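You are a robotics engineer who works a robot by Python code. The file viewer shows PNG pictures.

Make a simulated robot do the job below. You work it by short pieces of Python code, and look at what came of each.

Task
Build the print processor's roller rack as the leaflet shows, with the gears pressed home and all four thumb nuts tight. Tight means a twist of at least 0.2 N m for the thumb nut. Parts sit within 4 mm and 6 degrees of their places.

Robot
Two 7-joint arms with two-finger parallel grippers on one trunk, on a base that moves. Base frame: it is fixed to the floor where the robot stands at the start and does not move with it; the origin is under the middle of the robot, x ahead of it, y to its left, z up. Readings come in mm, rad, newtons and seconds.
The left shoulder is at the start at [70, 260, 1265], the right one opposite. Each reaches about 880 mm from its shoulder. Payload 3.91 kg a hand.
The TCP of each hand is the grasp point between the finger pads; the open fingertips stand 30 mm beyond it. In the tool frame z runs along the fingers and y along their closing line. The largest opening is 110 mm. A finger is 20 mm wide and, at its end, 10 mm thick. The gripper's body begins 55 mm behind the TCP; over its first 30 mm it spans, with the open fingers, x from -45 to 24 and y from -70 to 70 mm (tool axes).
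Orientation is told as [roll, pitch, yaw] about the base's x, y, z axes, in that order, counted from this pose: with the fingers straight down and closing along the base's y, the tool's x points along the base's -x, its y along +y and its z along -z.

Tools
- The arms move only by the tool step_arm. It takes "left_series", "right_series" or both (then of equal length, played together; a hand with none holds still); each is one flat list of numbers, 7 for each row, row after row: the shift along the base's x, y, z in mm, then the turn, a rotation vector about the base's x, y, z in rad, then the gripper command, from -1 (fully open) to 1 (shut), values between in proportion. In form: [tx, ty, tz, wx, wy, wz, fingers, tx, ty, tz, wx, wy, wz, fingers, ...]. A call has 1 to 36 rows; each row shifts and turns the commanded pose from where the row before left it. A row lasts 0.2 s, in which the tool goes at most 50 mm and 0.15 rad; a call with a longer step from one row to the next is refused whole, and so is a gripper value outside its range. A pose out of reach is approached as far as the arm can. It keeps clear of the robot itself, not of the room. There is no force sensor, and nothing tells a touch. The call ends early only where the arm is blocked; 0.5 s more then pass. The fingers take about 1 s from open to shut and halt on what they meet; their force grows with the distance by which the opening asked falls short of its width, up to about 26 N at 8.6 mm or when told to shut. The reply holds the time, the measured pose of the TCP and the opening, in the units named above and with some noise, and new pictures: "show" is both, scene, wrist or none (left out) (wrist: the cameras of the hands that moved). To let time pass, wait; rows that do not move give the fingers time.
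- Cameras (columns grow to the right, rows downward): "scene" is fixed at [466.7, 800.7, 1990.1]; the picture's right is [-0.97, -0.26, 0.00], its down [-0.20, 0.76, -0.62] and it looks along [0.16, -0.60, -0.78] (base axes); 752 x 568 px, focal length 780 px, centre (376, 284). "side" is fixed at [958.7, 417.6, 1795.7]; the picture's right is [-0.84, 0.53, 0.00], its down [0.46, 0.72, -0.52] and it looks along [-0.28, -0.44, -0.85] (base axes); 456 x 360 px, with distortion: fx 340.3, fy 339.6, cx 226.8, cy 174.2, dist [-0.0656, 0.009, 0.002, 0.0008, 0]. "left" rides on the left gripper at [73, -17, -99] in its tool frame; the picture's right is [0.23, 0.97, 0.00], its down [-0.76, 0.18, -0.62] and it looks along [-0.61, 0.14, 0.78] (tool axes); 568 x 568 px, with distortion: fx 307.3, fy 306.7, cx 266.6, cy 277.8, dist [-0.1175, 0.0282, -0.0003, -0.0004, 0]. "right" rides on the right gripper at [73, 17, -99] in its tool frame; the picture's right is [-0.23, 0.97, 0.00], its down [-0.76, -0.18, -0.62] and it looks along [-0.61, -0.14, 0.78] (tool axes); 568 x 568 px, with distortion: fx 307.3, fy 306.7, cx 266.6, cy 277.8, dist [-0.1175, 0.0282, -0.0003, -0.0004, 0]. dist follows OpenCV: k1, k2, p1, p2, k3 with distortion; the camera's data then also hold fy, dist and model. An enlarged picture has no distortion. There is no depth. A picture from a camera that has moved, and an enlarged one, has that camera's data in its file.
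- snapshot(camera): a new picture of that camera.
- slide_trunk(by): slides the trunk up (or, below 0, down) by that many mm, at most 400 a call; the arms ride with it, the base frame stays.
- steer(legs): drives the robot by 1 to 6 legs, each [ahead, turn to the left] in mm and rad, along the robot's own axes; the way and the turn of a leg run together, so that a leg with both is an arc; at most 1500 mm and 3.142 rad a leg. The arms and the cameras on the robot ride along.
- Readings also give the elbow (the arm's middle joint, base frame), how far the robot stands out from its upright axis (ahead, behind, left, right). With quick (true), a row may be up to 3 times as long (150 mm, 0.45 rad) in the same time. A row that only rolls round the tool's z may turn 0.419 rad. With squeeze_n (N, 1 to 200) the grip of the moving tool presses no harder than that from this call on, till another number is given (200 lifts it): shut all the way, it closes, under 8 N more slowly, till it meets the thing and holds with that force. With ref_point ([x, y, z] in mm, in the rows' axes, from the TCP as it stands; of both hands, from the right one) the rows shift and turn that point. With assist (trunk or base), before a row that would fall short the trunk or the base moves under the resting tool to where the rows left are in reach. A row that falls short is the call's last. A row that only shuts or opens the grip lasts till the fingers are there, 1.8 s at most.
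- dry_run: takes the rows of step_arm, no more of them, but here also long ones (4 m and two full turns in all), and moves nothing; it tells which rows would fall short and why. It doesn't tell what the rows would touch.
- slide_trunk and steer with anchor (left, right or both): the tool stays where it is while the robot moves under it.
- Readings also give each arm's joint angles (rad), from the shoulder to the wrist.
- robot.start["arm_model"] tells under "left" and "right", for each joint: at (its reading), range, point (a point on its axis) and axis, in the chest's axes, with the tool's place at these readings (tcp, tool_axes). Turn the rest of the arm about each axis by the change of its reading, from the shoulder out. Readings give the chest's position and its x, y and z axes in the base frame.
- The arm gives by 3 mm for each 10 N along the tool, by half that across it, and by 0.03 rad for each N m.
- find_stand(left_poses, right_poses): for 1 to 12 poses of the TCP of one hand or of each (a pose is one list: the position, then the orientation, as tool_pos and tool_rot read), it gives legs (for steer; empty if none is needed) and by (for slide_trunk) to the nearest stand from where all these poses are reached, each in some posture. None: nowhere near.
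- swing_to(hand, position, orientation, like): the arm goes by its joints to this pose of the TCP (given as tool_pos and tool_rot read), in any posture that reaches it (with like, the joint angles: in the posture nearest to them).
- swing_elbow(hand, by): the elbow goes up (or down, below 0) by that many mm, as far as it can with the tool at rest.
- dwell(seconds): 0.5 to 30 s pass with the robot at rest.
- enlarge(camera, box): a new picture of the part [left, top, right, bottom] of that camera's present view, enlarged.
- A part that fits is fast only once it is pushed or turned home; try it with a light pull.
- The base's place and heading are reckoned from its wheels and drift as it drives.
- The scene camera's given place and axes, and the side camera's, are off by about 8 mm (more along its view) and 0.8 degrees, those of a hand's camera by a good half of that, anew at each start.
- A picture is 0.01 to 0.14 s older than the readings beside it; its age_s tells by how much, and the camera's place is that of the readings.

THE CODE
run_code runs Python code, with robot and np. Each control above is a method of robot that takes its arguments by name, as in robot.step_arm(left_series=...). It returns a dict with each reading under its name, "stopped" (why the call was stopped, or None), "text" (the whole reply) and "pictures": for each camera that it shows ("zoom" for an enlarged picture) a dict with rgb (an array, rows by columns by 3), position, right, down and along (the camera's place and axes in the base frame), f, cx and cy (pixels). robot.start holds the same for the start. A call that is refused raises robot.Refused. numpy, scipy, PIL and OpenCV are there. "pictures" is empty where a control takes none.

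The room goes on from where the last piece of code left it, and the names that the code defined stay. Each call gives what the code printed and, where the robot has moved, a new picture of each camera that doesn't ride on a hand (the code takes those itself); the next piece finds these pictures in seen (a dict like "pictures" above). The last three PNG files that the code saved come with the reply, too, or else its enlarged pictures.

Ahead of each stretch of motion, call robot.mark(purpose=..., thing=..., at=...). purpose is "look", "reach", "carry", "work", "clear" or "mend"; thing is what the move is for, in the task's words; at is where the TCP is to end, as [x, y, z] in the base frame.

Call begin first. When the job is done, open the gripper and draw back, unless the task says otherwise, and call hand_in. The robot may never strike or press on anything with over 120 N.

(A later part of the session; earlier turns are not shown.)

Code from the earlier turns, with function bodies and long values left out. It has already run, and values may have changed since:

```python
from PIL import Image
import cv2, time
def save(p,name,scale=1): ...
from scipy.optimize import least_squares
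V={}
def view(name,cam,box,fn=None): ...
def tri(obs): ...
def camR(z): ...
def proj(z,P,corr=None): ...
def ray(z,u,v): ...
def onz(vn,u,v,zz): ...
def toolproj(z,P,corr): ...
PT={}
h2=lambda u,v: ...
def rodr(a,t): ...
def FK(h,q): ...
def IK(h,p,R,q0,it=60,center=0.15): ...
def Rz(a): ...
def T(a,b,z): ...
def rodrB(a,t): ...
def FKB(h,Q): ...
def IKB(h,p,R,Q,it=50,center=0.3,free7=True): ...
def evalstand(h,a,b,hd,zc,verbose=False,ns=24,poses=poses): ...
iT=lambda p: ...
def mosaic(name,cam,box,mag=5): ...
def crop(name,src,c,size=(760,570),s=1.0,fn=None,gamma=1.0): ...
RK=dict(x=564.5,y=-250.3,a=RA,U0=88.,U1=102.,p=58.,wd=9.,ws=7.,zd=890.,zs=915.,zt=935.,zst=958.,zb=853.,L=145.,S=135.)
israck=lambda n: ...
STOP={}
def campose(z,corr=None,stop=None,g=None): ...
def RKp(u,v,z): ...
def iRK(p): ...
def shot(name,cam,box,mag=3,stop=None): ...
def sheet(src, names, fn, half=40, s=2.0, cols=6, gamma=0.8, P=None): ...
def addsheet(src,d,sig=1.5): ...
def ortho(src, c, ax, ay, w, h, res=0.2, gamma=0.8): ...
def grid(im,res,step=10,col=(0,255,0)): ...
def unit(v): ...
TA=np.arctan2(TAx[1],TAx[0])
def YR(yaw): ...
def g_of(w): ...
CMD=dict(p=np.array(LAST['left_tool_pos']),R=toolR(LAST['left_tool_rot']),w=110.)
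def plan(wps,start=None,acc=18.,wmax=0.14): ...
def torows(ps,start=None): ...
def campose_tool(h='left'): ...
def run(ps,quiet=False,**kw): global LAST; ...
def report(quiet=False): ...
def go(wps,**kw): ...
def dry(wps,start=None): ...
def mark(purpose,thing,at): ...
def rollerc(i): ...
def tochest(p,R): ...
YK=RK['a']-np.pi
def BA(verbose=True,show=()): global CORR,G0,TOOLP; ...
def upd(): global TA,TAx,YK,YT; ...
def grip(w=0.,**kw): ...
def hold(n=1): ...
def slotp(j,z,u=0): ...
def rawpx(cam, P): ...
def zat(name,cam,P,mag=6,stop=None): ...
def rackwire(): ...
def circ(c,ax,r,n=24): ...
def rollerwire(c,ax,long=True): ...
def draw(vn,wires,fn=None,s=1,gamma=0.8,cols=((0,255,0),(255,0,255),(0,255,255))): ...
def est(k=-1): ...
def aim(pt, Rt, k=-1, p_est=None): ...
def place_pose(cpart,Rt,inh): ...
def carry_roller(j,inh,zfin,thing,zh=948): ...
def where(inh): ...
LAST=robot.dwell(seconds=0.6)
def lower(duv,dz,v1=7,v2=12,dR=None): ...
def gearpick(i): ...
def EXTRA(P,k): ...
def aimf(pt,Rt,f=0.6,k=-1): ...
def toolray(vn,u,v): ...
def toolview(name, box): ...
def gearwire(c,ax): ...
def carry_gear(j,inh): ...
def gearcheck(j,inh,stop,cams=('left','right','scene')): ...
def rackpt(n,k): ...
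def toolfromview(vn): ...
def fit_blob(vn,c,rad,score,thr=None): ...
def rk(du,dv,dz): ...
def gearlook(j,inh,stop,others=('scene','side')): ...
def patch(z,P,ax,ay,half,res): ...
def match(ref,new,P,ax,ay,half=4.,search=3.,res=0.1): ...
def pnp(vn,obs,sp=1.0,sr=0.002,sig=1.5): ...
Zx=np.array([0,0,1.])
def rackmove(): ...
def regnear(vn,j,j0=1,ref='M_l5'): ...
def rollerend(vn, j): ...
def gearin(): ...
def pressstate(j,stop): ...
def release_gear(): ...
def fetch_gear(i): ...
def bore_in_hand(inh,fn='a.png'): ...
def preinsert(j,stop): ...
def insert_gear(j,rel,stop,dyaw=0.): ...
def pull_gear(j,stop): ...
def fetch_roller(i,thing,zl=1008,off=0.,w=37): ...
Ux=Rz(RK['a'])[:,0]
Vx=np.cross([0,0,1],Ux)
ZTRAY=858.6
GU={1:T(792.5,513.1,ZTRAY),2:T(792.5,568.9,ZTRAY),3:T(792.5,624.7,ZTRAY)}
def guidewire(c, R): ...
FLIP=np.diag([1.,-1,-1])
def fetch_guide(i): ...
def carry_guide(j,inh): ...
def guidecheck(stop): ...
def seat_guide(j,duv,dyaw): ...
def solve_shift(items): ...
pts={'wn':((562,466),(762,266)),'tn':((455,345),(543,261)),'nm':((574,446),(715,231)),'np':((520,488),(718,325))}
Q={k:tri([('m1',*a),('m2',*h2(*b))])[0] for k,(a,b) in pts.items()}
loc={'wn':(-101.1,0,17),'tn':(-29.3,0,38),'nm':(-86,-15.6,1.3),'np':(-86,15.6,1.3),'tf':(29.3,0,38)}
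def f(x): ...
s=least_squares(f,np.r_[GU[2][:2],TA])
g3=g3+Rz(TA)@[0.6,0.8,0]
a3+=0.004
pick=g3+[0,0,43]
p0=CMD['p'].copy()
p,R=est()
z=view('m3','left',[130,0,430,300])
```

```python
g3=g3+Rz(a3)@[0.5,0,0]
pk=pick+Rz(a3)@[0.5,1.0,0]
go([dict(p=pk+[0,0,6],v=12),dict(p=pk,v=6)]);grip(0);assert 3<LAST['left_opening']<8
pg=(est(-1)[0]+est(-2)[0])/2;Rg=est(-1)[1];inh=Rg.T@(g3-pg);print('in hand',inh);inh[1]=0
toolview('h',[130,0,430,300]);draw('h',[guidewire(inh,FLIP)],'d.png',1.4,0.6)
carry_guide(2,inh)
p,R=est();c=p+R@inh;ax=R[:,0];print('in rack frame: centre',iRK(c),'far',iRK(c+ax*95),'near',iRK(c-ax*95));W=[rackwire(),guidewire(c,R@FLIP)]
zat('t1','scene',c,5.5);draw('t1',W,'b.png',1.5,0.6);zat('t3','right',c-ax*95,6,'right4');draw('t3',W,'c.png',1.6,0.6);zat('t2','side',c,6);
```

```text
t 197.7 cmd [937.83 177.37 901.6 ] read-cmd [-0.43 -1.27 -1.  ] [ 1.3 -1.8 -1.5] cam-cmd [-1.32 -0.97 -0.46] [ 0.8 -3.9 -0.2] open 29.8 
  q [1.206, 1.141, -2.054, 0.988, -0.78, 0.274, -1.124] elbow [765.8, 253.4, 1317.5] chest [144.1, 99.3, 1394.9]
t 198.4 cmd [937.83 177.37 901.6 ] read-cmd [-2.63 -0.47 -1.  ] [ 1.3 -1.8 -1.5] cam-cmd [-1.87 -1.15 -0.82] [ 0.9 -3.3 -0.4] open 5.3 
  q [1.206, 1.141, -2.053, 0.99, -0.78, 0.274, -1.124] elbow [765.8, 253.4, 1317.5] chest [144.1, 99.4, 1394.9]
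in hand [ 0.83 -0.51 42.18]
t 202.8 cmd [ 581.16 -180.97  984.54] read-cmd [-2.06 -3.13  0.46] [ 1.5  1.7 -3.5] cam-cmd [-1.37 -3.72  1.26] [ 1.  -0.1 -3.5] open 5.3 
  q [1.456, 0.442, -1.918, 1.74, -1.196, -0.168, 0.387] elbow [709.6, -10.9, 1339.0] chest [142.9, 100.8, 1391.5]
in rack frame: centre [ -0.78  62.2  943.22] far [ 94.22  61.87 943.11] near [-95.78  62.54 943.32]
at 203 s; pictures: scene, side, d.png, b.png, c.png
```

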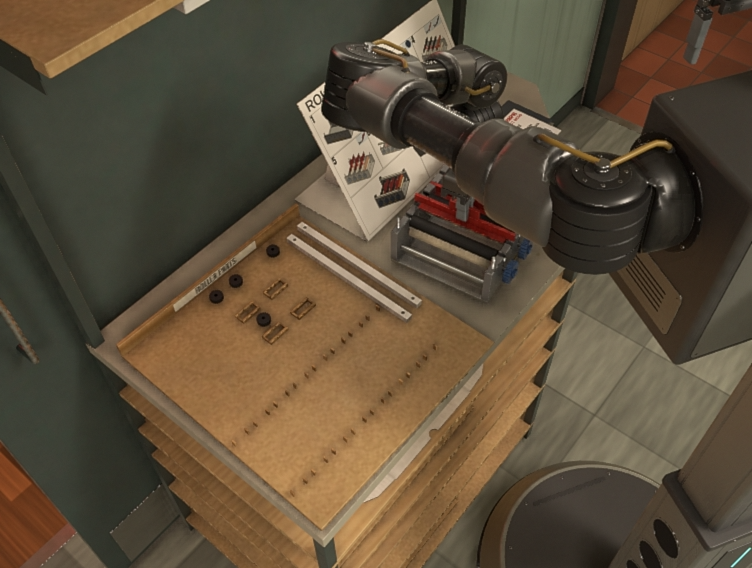

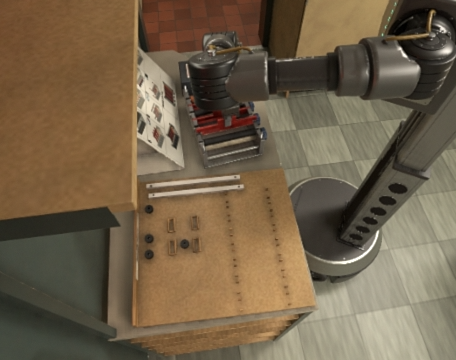

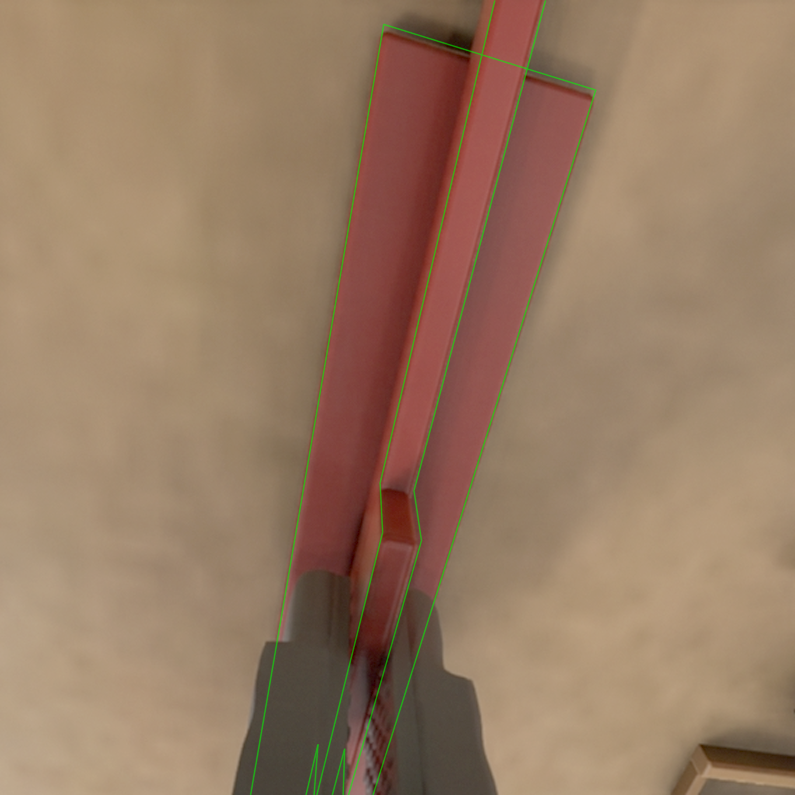

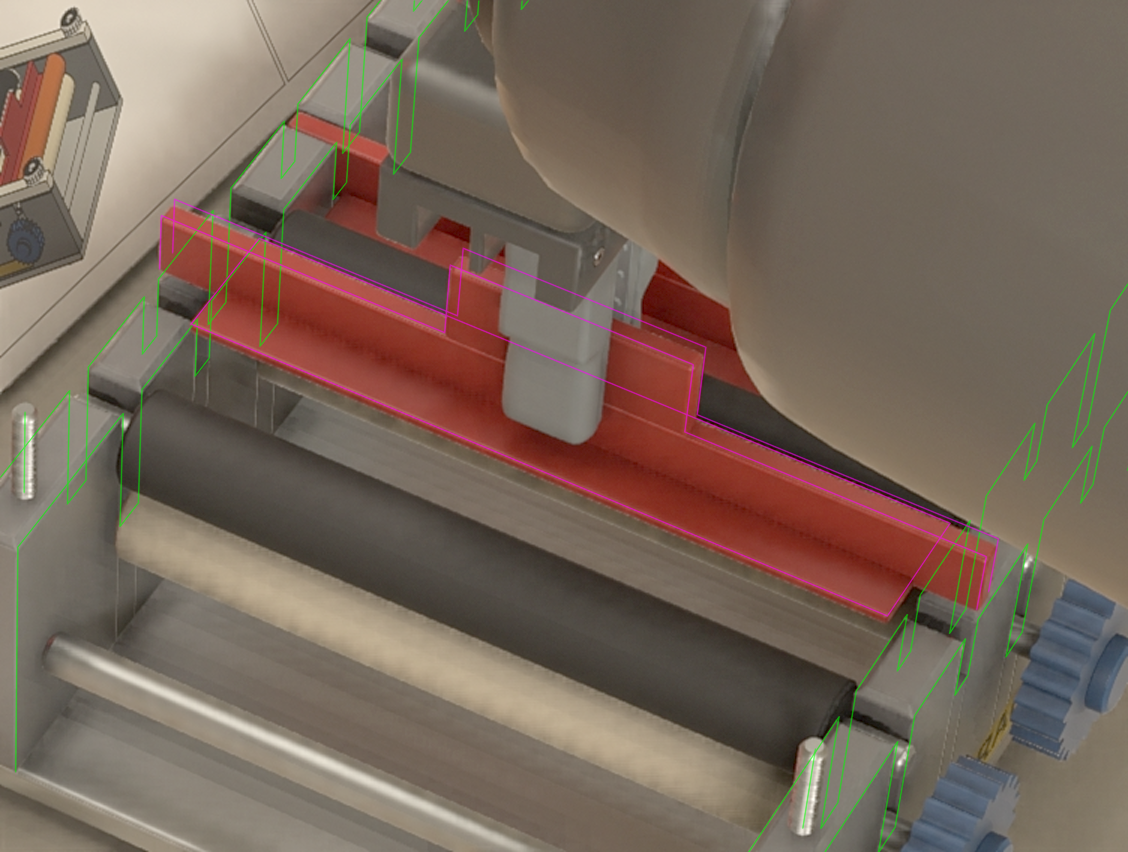

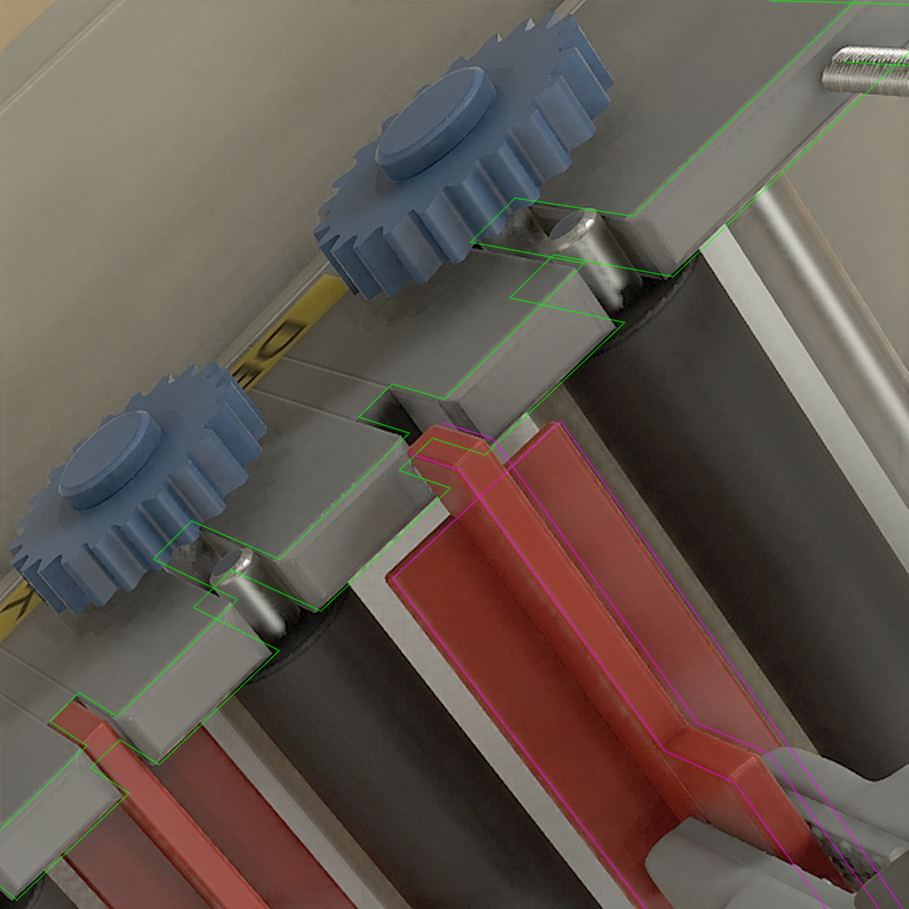

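```python
inh[0]=0.2
go([dict(p=CMD['p']+rk(1.1,3.1,-2.5),R=Rz(0.003)@CMD['R'],v=3)])
p,R=est();c=p+R@inh;ax=R[:,0];print('in rack frame: centre',iRK(c),'far',iRK(c+ax*95),'near',iRK(c-ax*95));W=[rackwire(),guidewire(c,R@FLIP)]
zat('t1','scene',c,5.5);draw('t1',W,'b.png',1.5,0.6);zat('t3','right',c-ax*95,6,'right4');draw('t3',W,'c.png',1.6,0.6);
```

```text
t 203.5 cmd [ 583.05 -178.28  982.04] read-cmd [-2.05 -0.72 -0.94] [0.5 1.9 3.5] cam-cmd [-1.66 -2.72  0.71] [1.5 0.6 2.3] open 5.3 
  q [1.449, 0.45, -1.92, 1.747, -1.192, -0.176, 0.393] elbow [710.8, -9.1, 1338.6] chest [143.3, 101.0, 1391.5]
in rack frame: centre [ -0.92  66.9  939.74] far [ 94.08  67.45 939.6 ] near [-95.92  66.34 939.88]
at 204 s; pictures: scene, side, b.png, c.png
```

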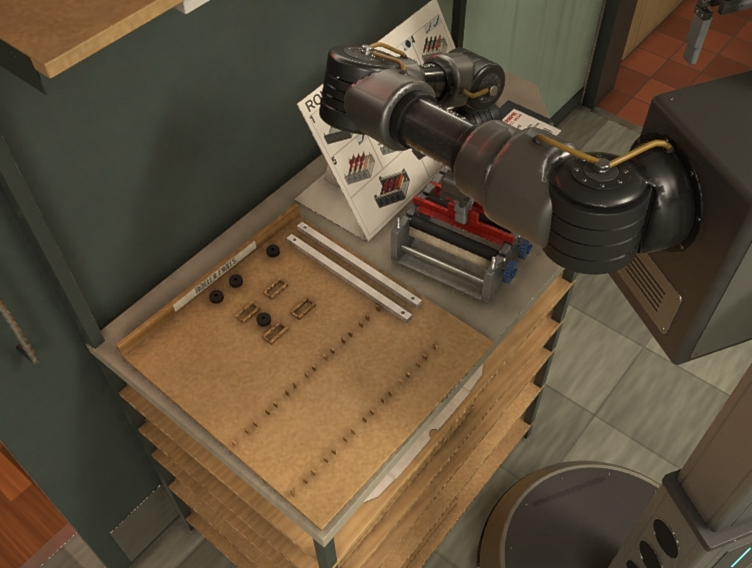

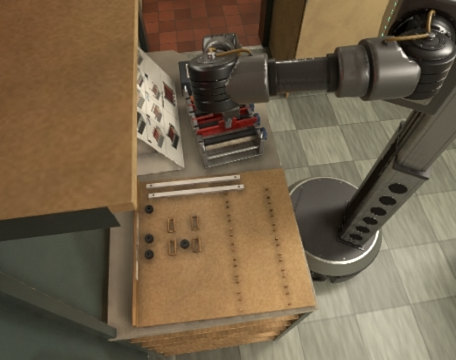

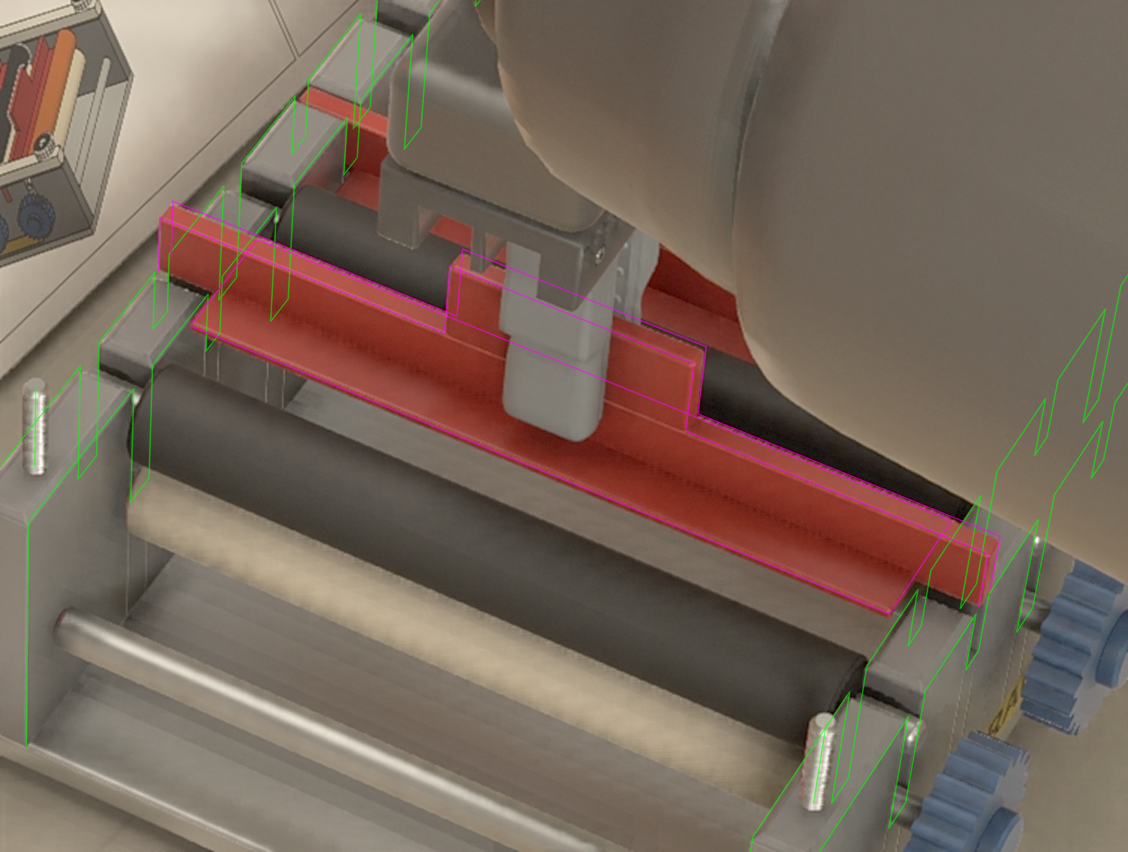

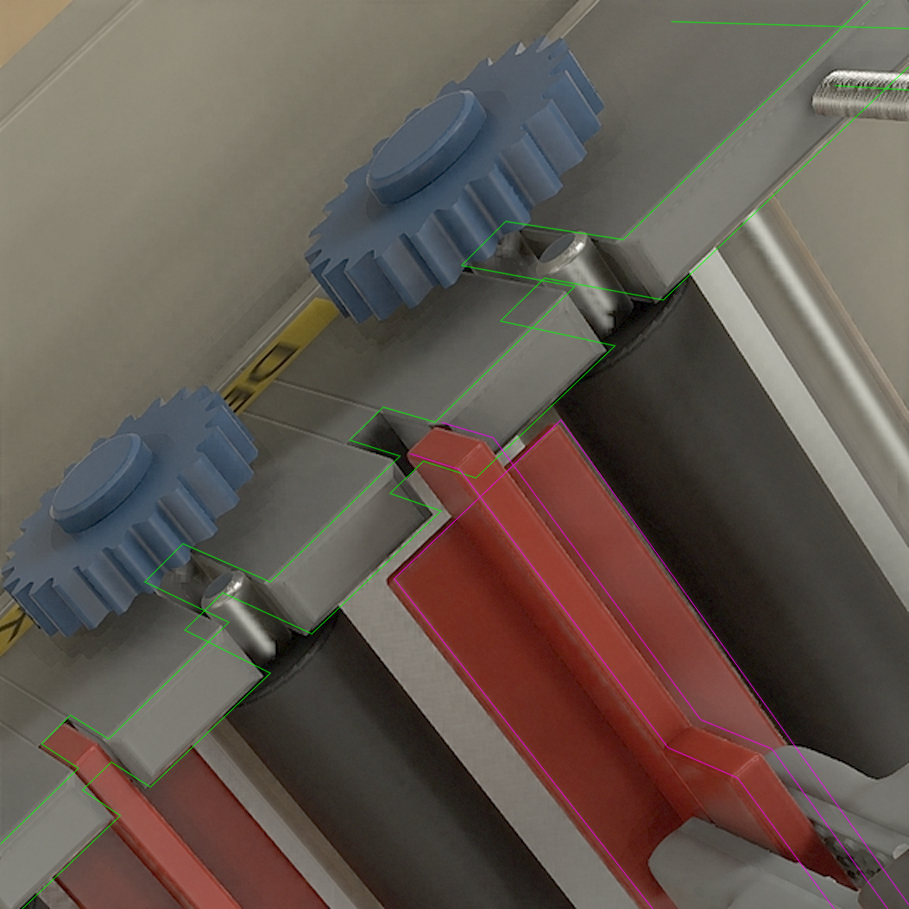

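```python
mark('carry','guide',place_pose(slotp(2,RK['zs']),YR(YK),inh))
ok=seat_guide(2,[0.6,-0.7],-0.004);c,ax=where(inh)
W=[rackwire(),guidewire(slotp(2,RK['zs']),Rz(RK['a']))]
zat('t1','scene',c,5.5);draw('t1',W,'b.png',1.5,0.6);
```

```text
t 204.6 cmd [ 583.44 -179.11  974.65] read-cmd [-2.04 -1.59 -0.05] [3.4 1.1 3.4] cam-cmd [-1.61 -2.3   0.06] [2.2 1.3 3.4] open 5.3 
  q [1.435, 0.443, -1.925, 1.728, -1.182, -0.182, 0.379] elbow [712.1, -10.0, 1331.7] chest [143.2, 101.0, 1391.5]
lag 0.11599338471501142
in rack frame: centre [ -0.25  66.06 932.47] far [ 94.75  66.3  932.29] near [-95.25  65.83 932.65]
t 205.4 cmd [ 583.44 -179.11  960.81] read-cmd [-2.04 -0.89  0.49] [ 1.  -0.3  6.5] cam-cmd [-0.   -2.42  1.22] [ 0.9 -0.9  7.3] open 5.3 
  q [1.41, 0.44, -1.932, 1.702, -1.162, -0.199, 0.358] elbow [713.5, -10.7, 1324.0] chest [143.1, 100.8, 1391.5]
in rack frame: centre [  0.54  66.5  919.48] far [ 95.54  67.06 919.52] near [-94.46  65.95 919.45]
at 205 s; pictures: scene, side, b.png
```

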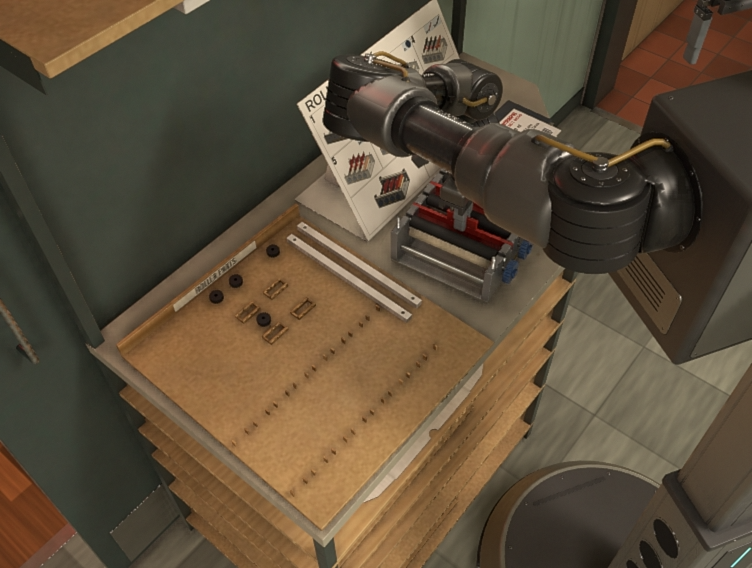

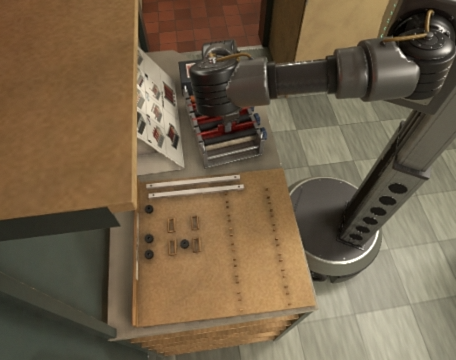

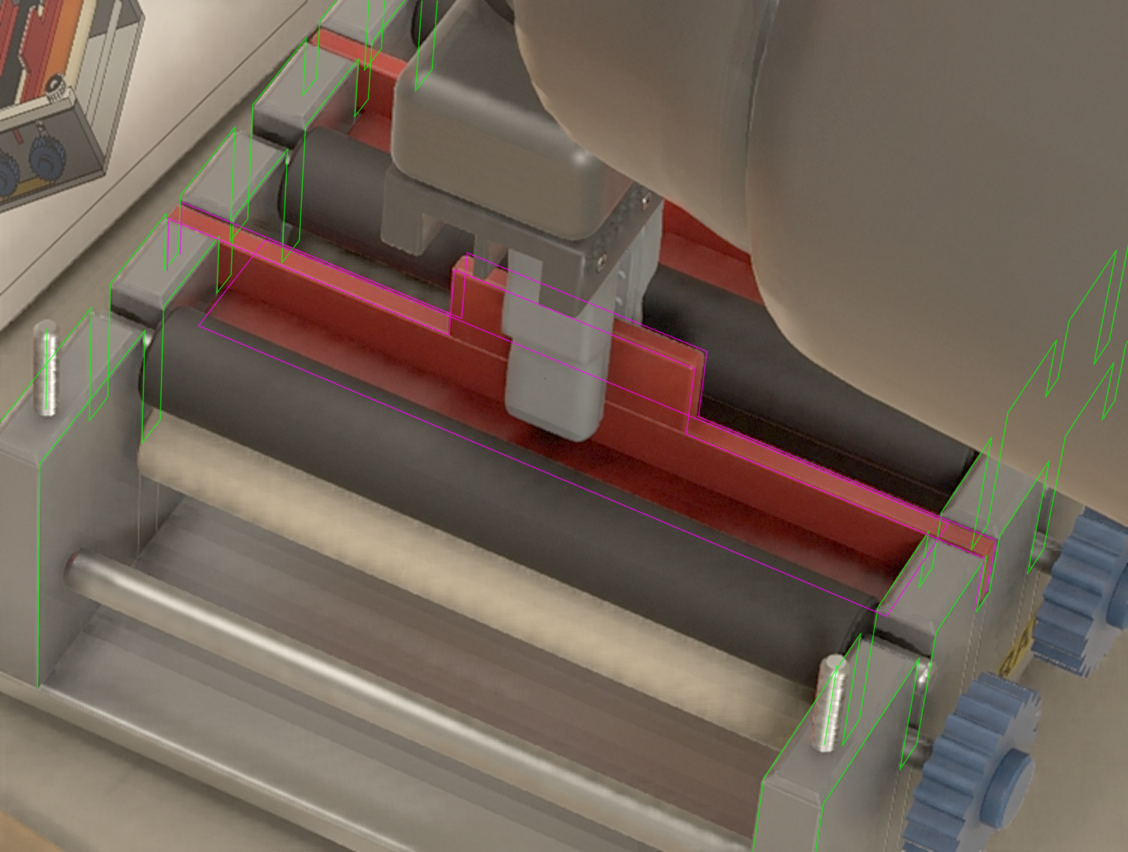

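```python
mark('clear','guide',CMD['p']);grip(16,quiet=True)
def barc(i): return (PT['B%dn'%i]+PT['B%df'%i])/2   # centre of the top face
def bara(i): d=PT['B%df'%i]-PT['B%dn'%i];return np.arctan2(d[1],d[0])
def barwire(c,R):
    W=[np.array([[-149.8,-7,z],[149.8,-7,z],[149.8,7,z],[-149.8,7,z],[-149.8,-7,z]])@R.T+c for z in(0,-10.5)]
    return W+[circ(c+R[:,0]*s*135.1,R[:,2],3.6) for s in(-1,1)]
def hover_bar(i,zl=1012):
    pick=np.r_[barc(i)[:2],890.8];mark('reach','bar',pick);p0=CMD['p'].copy()
    w=[dict(p=p0+[0,0,22],v=20),dict(p=np.r_[p0[:2],zl],r=22,w=26),dict(p=np.r_[pick[:2],1005],yaw=bara(i)-np.pi,r=40),dict(p=pick+[0,0,45],v=28),dict(p=pick+[0,0,20],v=12)]
    ps=plan(w);t=robot.dry_run(left_series=torows(ps))['text'];assert 'every row' in t,t
    run(ps);p,R=est();print('bar in tool frame',R.T@(barc(i)-p));return pick
pick=hover_bar(1)
shot('M_l22','left',[0,0,568,330],3,'left22');crop('c22','M_l22',(900,520),(1300,900),0.8);draw('c22',[barwire(barc(i),Rz(bara(i))) for i in(1,2)],'a.png',1,0.8);
```

```text
t 209.3 cmd [760.16 -97.39 910.8 ] read-cmd [-0.86 -2.11 -0.1 ] [ 4.1 -3.   3.7] cam-cmd [-0.   -2.68  0.23] [ 5.  -3.4  2. ] open 25.5 
  q [1.354, 0.721, -2.025, 1.388, -0.96, -0.059, -0.37] elbow [753.6, 90.7, 1313.9] chest [144.0, 98.6, 1391.4]
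bar in tool frame [-0.66 -2.13 41.43]
at 209 s; pictures: scene, side, a.png
```

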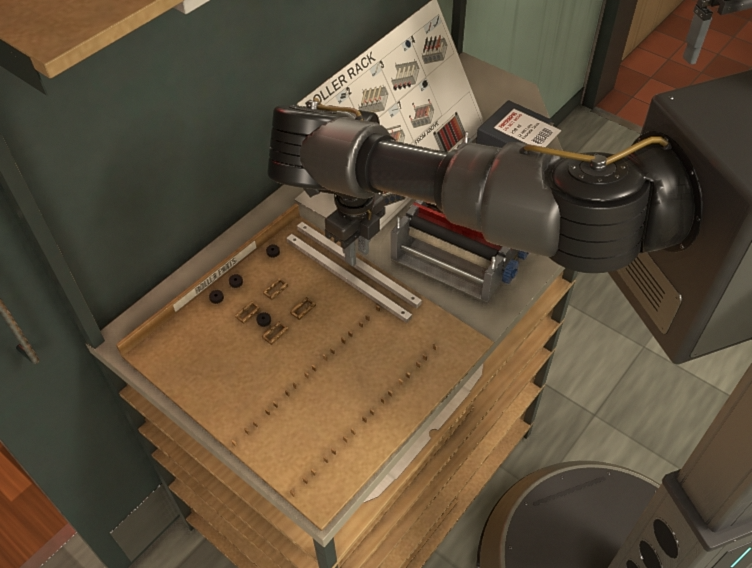

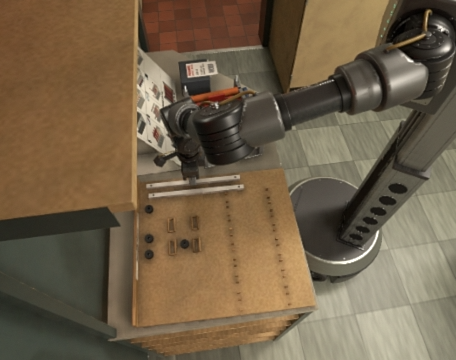

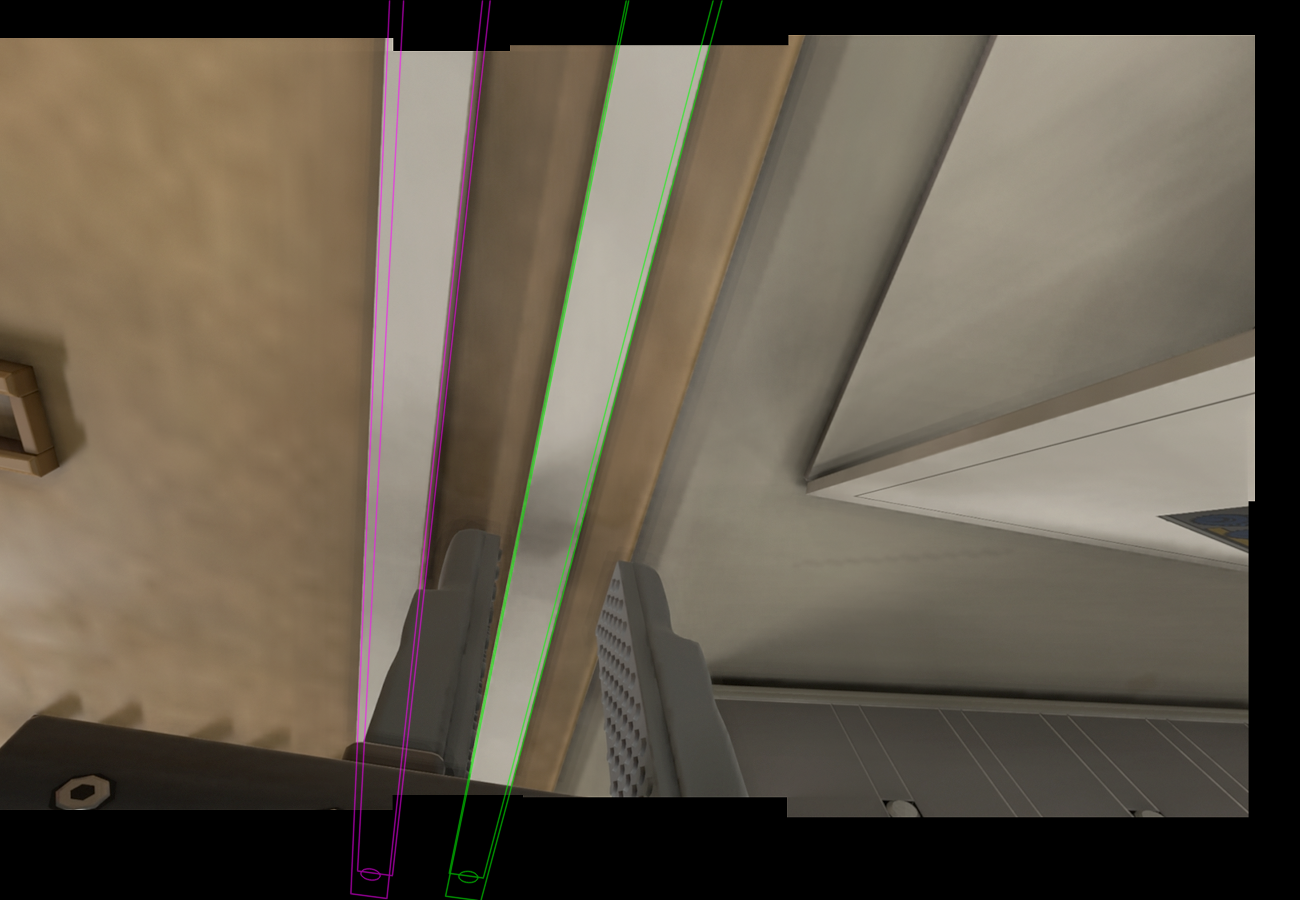

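```python
def grab_bar(i,pick):
    pt,Rc=aimf(pick,YR(bara(i)-np.pi),0.75);mark('reach','bar',pt)
    go([dict(p=pt+[0,0,13],R=Rc,v=6),dict(p=pt,v=6)]);grip(0);assert 11<LAST['left_opening']<16
    pg=(est(-1)[0]+est(-2)[0])/2;Rg=est(-1)[1];inh=Rg.T@(barc(i)-pg);print('in hand',inh,'pitch',(Rg.T@Rz(bara(i))[:,0]));inh[1]=0
    return inh
inh=grab_bar(1,pick)
toolview('h',[130,0,430,330]);draw('h',[barwire(inh,FLIP)],'a.png',1.7,0.8)
z=zat('t','scene',barc(1),3.5);draw('t',[barwire(barc(1),Rz(bara(1)))],'b.png',1.4);
```

```text
t 210.3 cmd [760.49 -95.59 890.75] read-cmd [-1.99 -3.11  0.05] [2.4 0.3 1.9] cam-cmd [-1.66 -2.62  0.32] [ 3.1 -0.   1.7] open 25.5 
  q [1.323, 0.7, -2.056, 1.342, -0.901, -0.045, -0.387] elbow [747.2, 84.9, 1305.4] chest [144.3, 99.6, 1393.6]
t 211.1 cmd [760.49 -95.59 890.75] read-cmd [-1.79 -3.21 -0.05] [2.4 0.3 1.9] cam-cmd [-1.38 -2.68  0.23] [2.6 0.2 1.9] open 13.2 
  q [1.323, 0.7, -2.056, 1.34, -0.901, -0.044, -0.387] elbow [747.2, 84.9, 1305.4] chest [144.5, 100.0, 1393.6]
in hand [ 0.82 -1.63 21.43] pitch [ 1. -0. -0.]
at 211 s; pictures: scene, side, a.png, b.png
```

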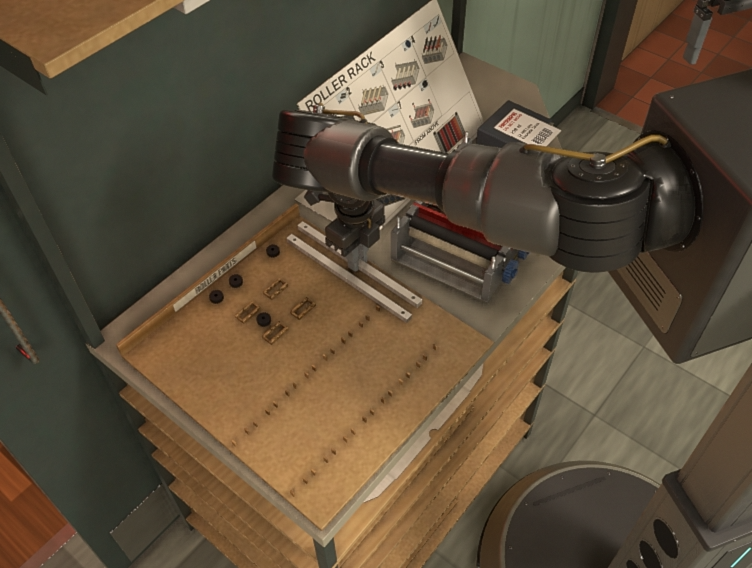

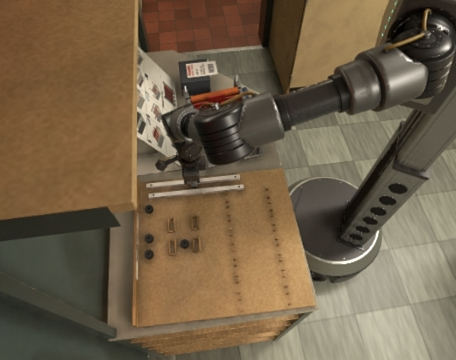

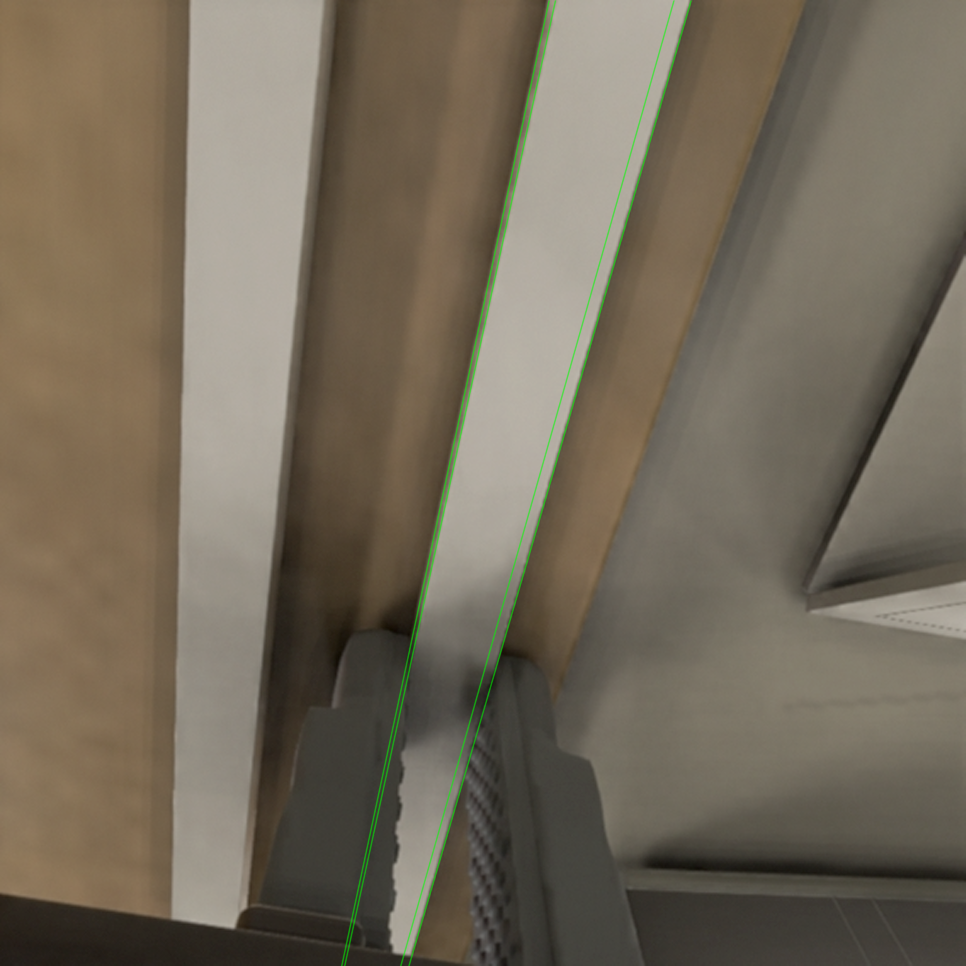

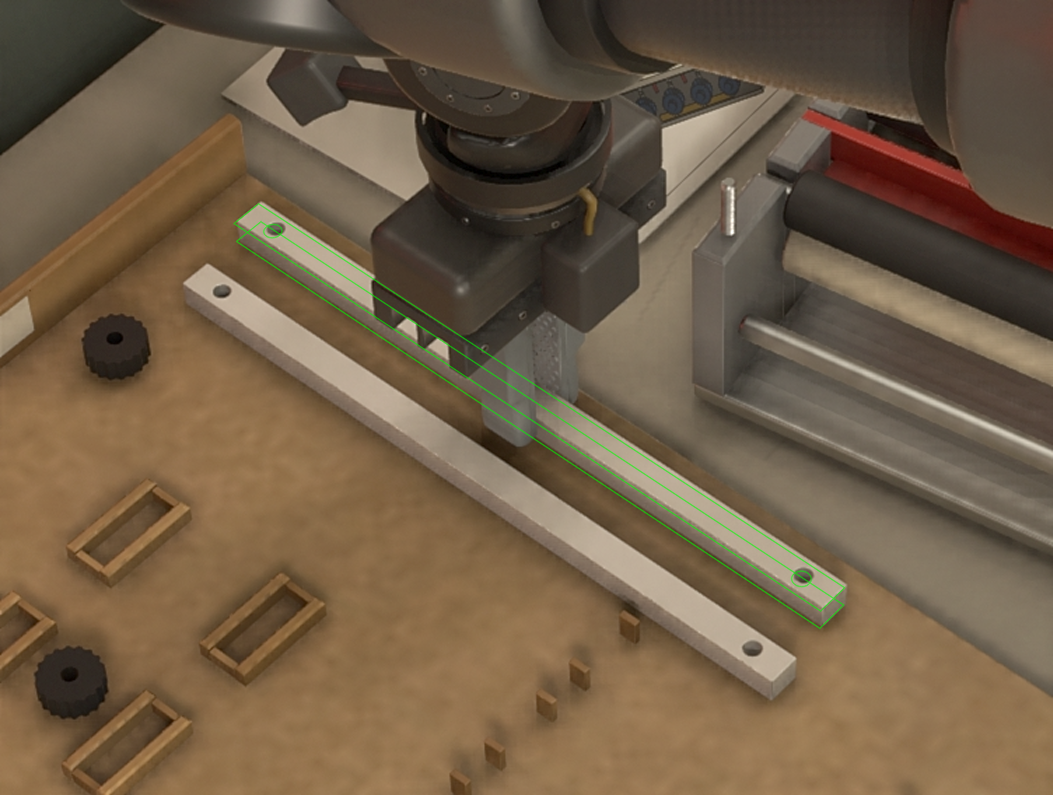

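```python
YB=YK+np.pi/2;UP=(RK['U0']+RK['U1'])/2
def carry_bar(s,inh):
    Rt=YR(YB);h=place_pose(RKp(s*UP,0,RK['zst']+4.5+10.5),Rt,inh);mark('carry','bar',place_pose(RKp(s*UP,0,RK['zt']+10.5),Rt,inh));p0=CMD['p'].copy()
    w=[dict(p=p0+[0,0,15],v=14),dict(p=np.r_[p0[:2],1018],r=12,v=35),dict(p=np.r_[h[:2],1022],yaw=YB,r=10,v=30),dict(p=h,v=8)]
    ps=plan(w,wmax=0.12);t=robot.dry_run(left_series=torows(ps))['text'];assert 'every row' in t,t
    run(ps)
def barstate(s):
    p,R=est();c=p+R@inh;ax=R[:,0];hl,hr=c+ax*135.1,c-ax*135.1
    print('left hole - stud',iRK(hl)-[s*UP,RK['S'],0],'right',iRK(hr)-[s*UP,-RK['S'],0]);return c,R,hl,hr
def barviews(s,rstop='right4',half=60):
    c,R,hl,hr=barstate(s);ims=[]
    for nm,h in(('l',hl),('r',hr)):
        row=[]
        for cam in('scene','side','right'):
            vn='b_%s_%s'%(cam,nm);zat(vn+'0',cam,h,6,rstop);dist=np.linalg.norm(h-campose(V[vn+'0'])[1]);sc=7.*dist/V[vn+'0']['f']
            crop(vn,vn+'0',h-[0,0,12],(440,440),sc);row.append(draw(vn,[rackwire(),barwire(c,R@FLIP)],None,1,0.8))
        ims.append(np.hstack(row))
    Image.fromarray(np.vstack(ims)).save('a.png');return c,R,hl,hr
carry_bar(1,inh)
c,R,hl,hr=barviews(1)
shot('M_l23','left',[60,0,520,330],3,'left23');crop('c23','M_l23',c+Vx*30,(1100,1000),0.9);draw('c23',[rackwire(),barwire(c,R@FLIP)],'b.png',1,0.8);
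```

```text
t 216.0 cmd [ 655.53 -271.01  999.64] read-cmd [-1.13 -2.69  0.16] [-1.   0.3 -1.2] cam-cmd [-1.77 -1.46  1.43] [-2.3  0.   0.3] open 13.2 
  q [1.489, 0.305, -1.915, 1.206, -1.196, 0.054, 1.602] elbow [678.2, -55.4, 1351.8] chest [145.4, 99.7, 1390.2]
left hole - stud [ -0.77  -2.43 978.78] right [ -0.89  -2.42 979.22]
at 216 s; pictures: scene, side, a.png, b.png
```

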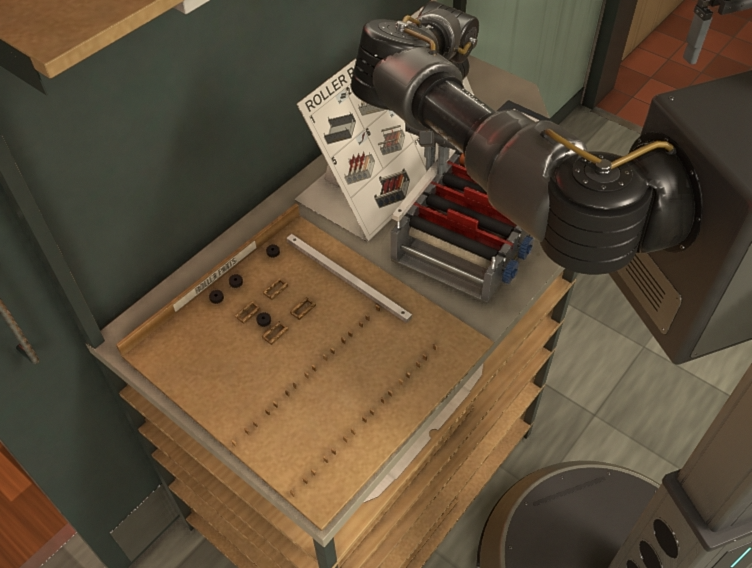

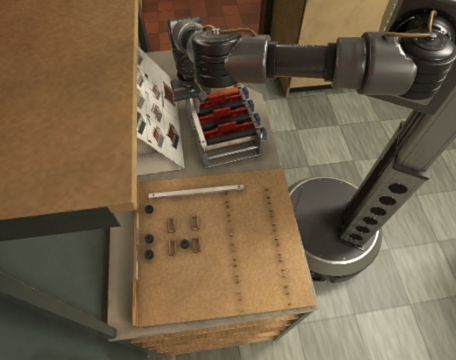

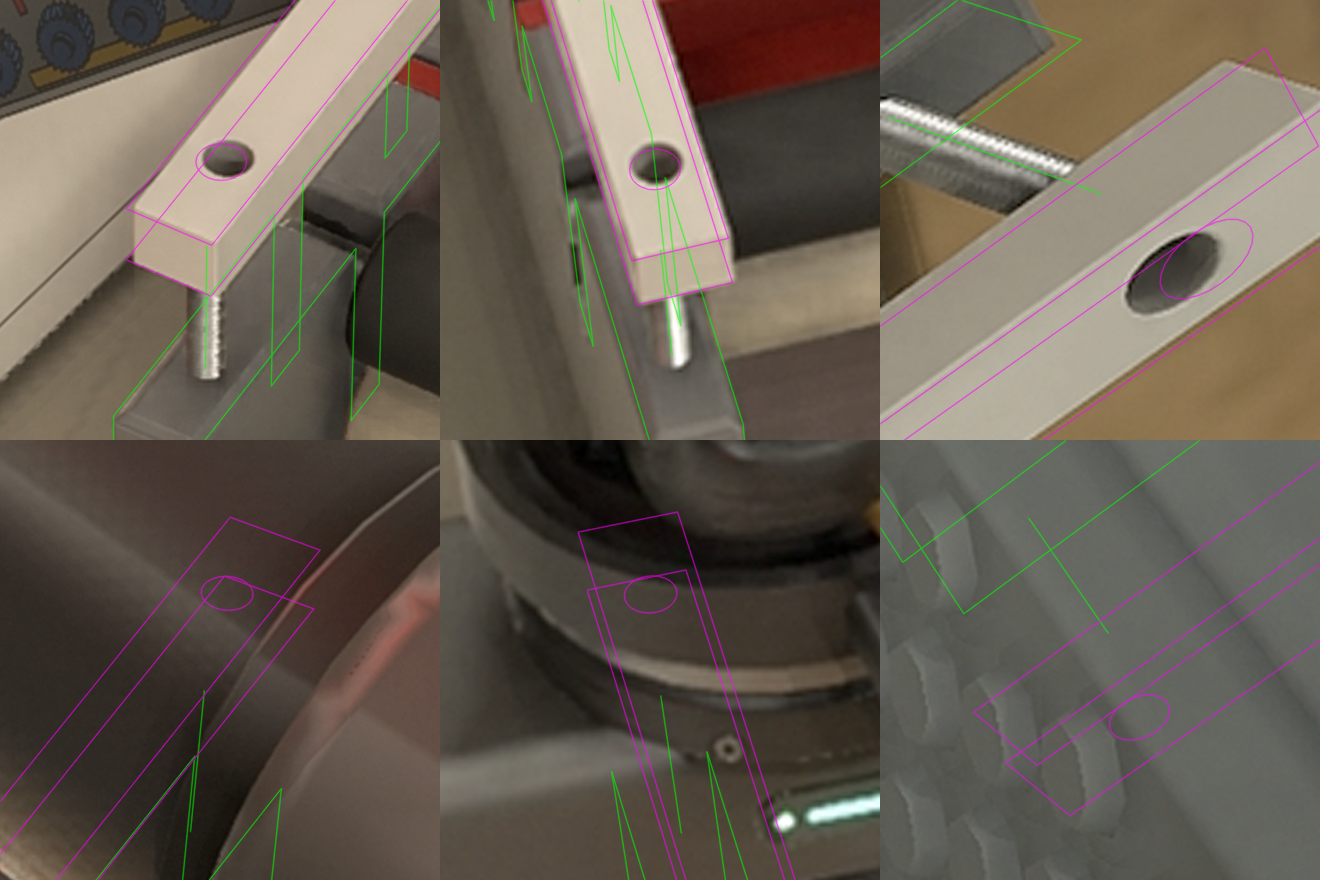

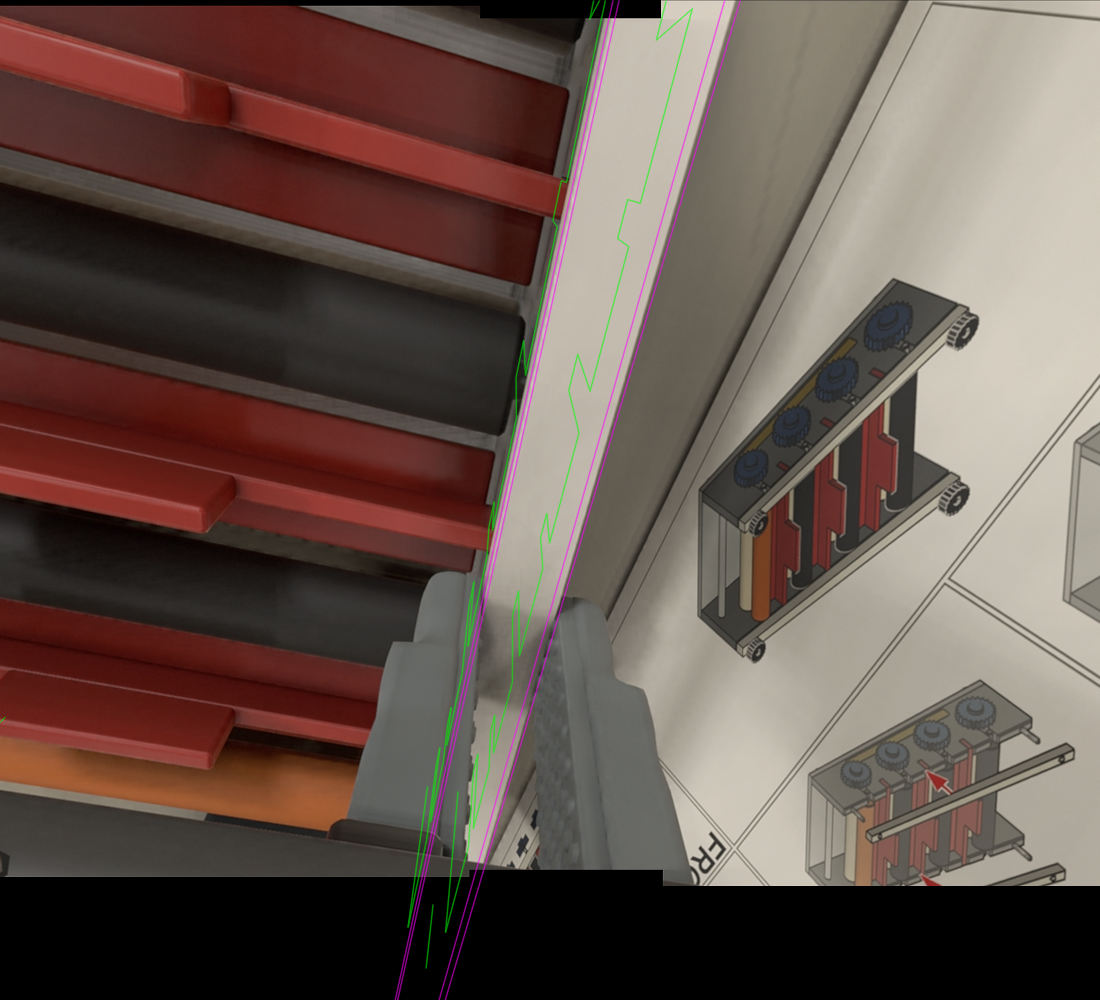

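```python
def facing(vn,P):
    vd=unit(P-campose(V[vn])[1]);ax=unit(np.cross(vd,Zx));return ax,np.cross(vd,ax)
RFEAT=[RKp(u,v,z) for u,v,z in[(-102,150,861),(-102,-150,861),(-102,150,936),(-102,-150,936),(-88,150,936),(88,150,936),(88,150,861),(-102,0,868),(-102,-66,868),(-102,66,868),(-102,-99,880),(-102,99,880),(88,135,890),(-88,135,890),(95,135,940),(-95,135,940),(-95,-135,940),(-102,-66,900),(-102,0,900),(-102,66,900)]]+[PT[n] for n in('L4','L5','L7','L1','L6')]
def regright(name,minsc=0.85):
    shot(name,'right',[335,40,568,240],5,name);STOP[name]=STOP['right4'].copy()
    for it in range(2):
        obs=[]
        for P in RFEAT:
            m=match('M_r4',name,P,*facing('M_r4',P),6.,5. if it==0 else 1.5,0.2)
            if m and m[1]>minsc: obs.append((P,m[0]))
        pnp(name,obs)
def hole_px(vn,h):
    z=V[vn];uv=proj(z,h);rad=np.abs(proj(z,circ(h,Zx,3.6))-uv).max();g=cv2.GaussianBlur(z['rgb'].astype(np.float32).mean(2),(0,0),1.0)
    Y,X=np.mgrid[:g.shape[0],:g.shape[1]];d=np.hypot(X-uv[0],Y-uv[1]);bright=np.percentile(g[d<rad*1.8],75)
    n,lab,st,cen=cv2.connectedComponentsWithStats(((g<bright*0.86)&(d<rad*2.6)).astype(np.uint8))
    k=min((i for i in range(1,n) if st[i,4]>rad*rad*0.8),key=lambda i:np.hypot(*(cen[i]-uv)))
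    cnt=max(cv2.findContours((lab==k).astype(np.uint8),cv2.RETR_EXTERNAL,cv2.CHAIN_APPROX_NONE)[0],key=len);e=cv2.fitEllipse(cv2.convexHull(cnt)) ;return np.array(e[0]),np.array(e[1])/2/rad
def hole3d(h,views):
    obs=[]
    for vn in views:
        uv,sz=hole_px(vn,h);obs.append((vn,*uv));print('  ',vn,(uv-proj(V[vn],h)).round(1),sz)
    return tri(obs)
regright('M_r5')
for e in'lr':
    V['b_right_'+e]['stop']='M_r5';V['b_right_%s0'%e]['stop']='M_r5'
H,res=hole3d(hl,['b_scene_l','b_side_l','b_right_l']);print('left hole - stud',iRK(H)-[UP,RK['S'],0],res)
ims=[]
zat('s1','side',c+Vx*40,5);zat('s2','scene',c+Vx*20,4.5)
for vn in('s1','s2','M_r5'):
    ims.append(grid(ortho(vn,RKp(UP,0,H[2]),Vx,Ux,320,30,0.25,0.9),0.25,7))
Image.fromarray(np.vstack(ims)).save('a.png')
```

```text
pnp 8 [-0.38 -0.27  0.14] [-0.48 -0.77  0.35] res 0.5 0.24
pnp 8 [-0.35 -0.3   0.17] [-0.38 -0.69  0.34] res 0.6 0.24
   b_scene_l [ 7.4 -3.2] [0.75 1.07]
   b_side_l [ 2.  -5.9] [0.86 1.08]
   b_right_l [-15.7   6.4] [0.65 1.24]
left hole - stud [ -1.29  -3.52 978.73] [0.05 0.08 0.07]
at 216 s; pictures: a.png
```

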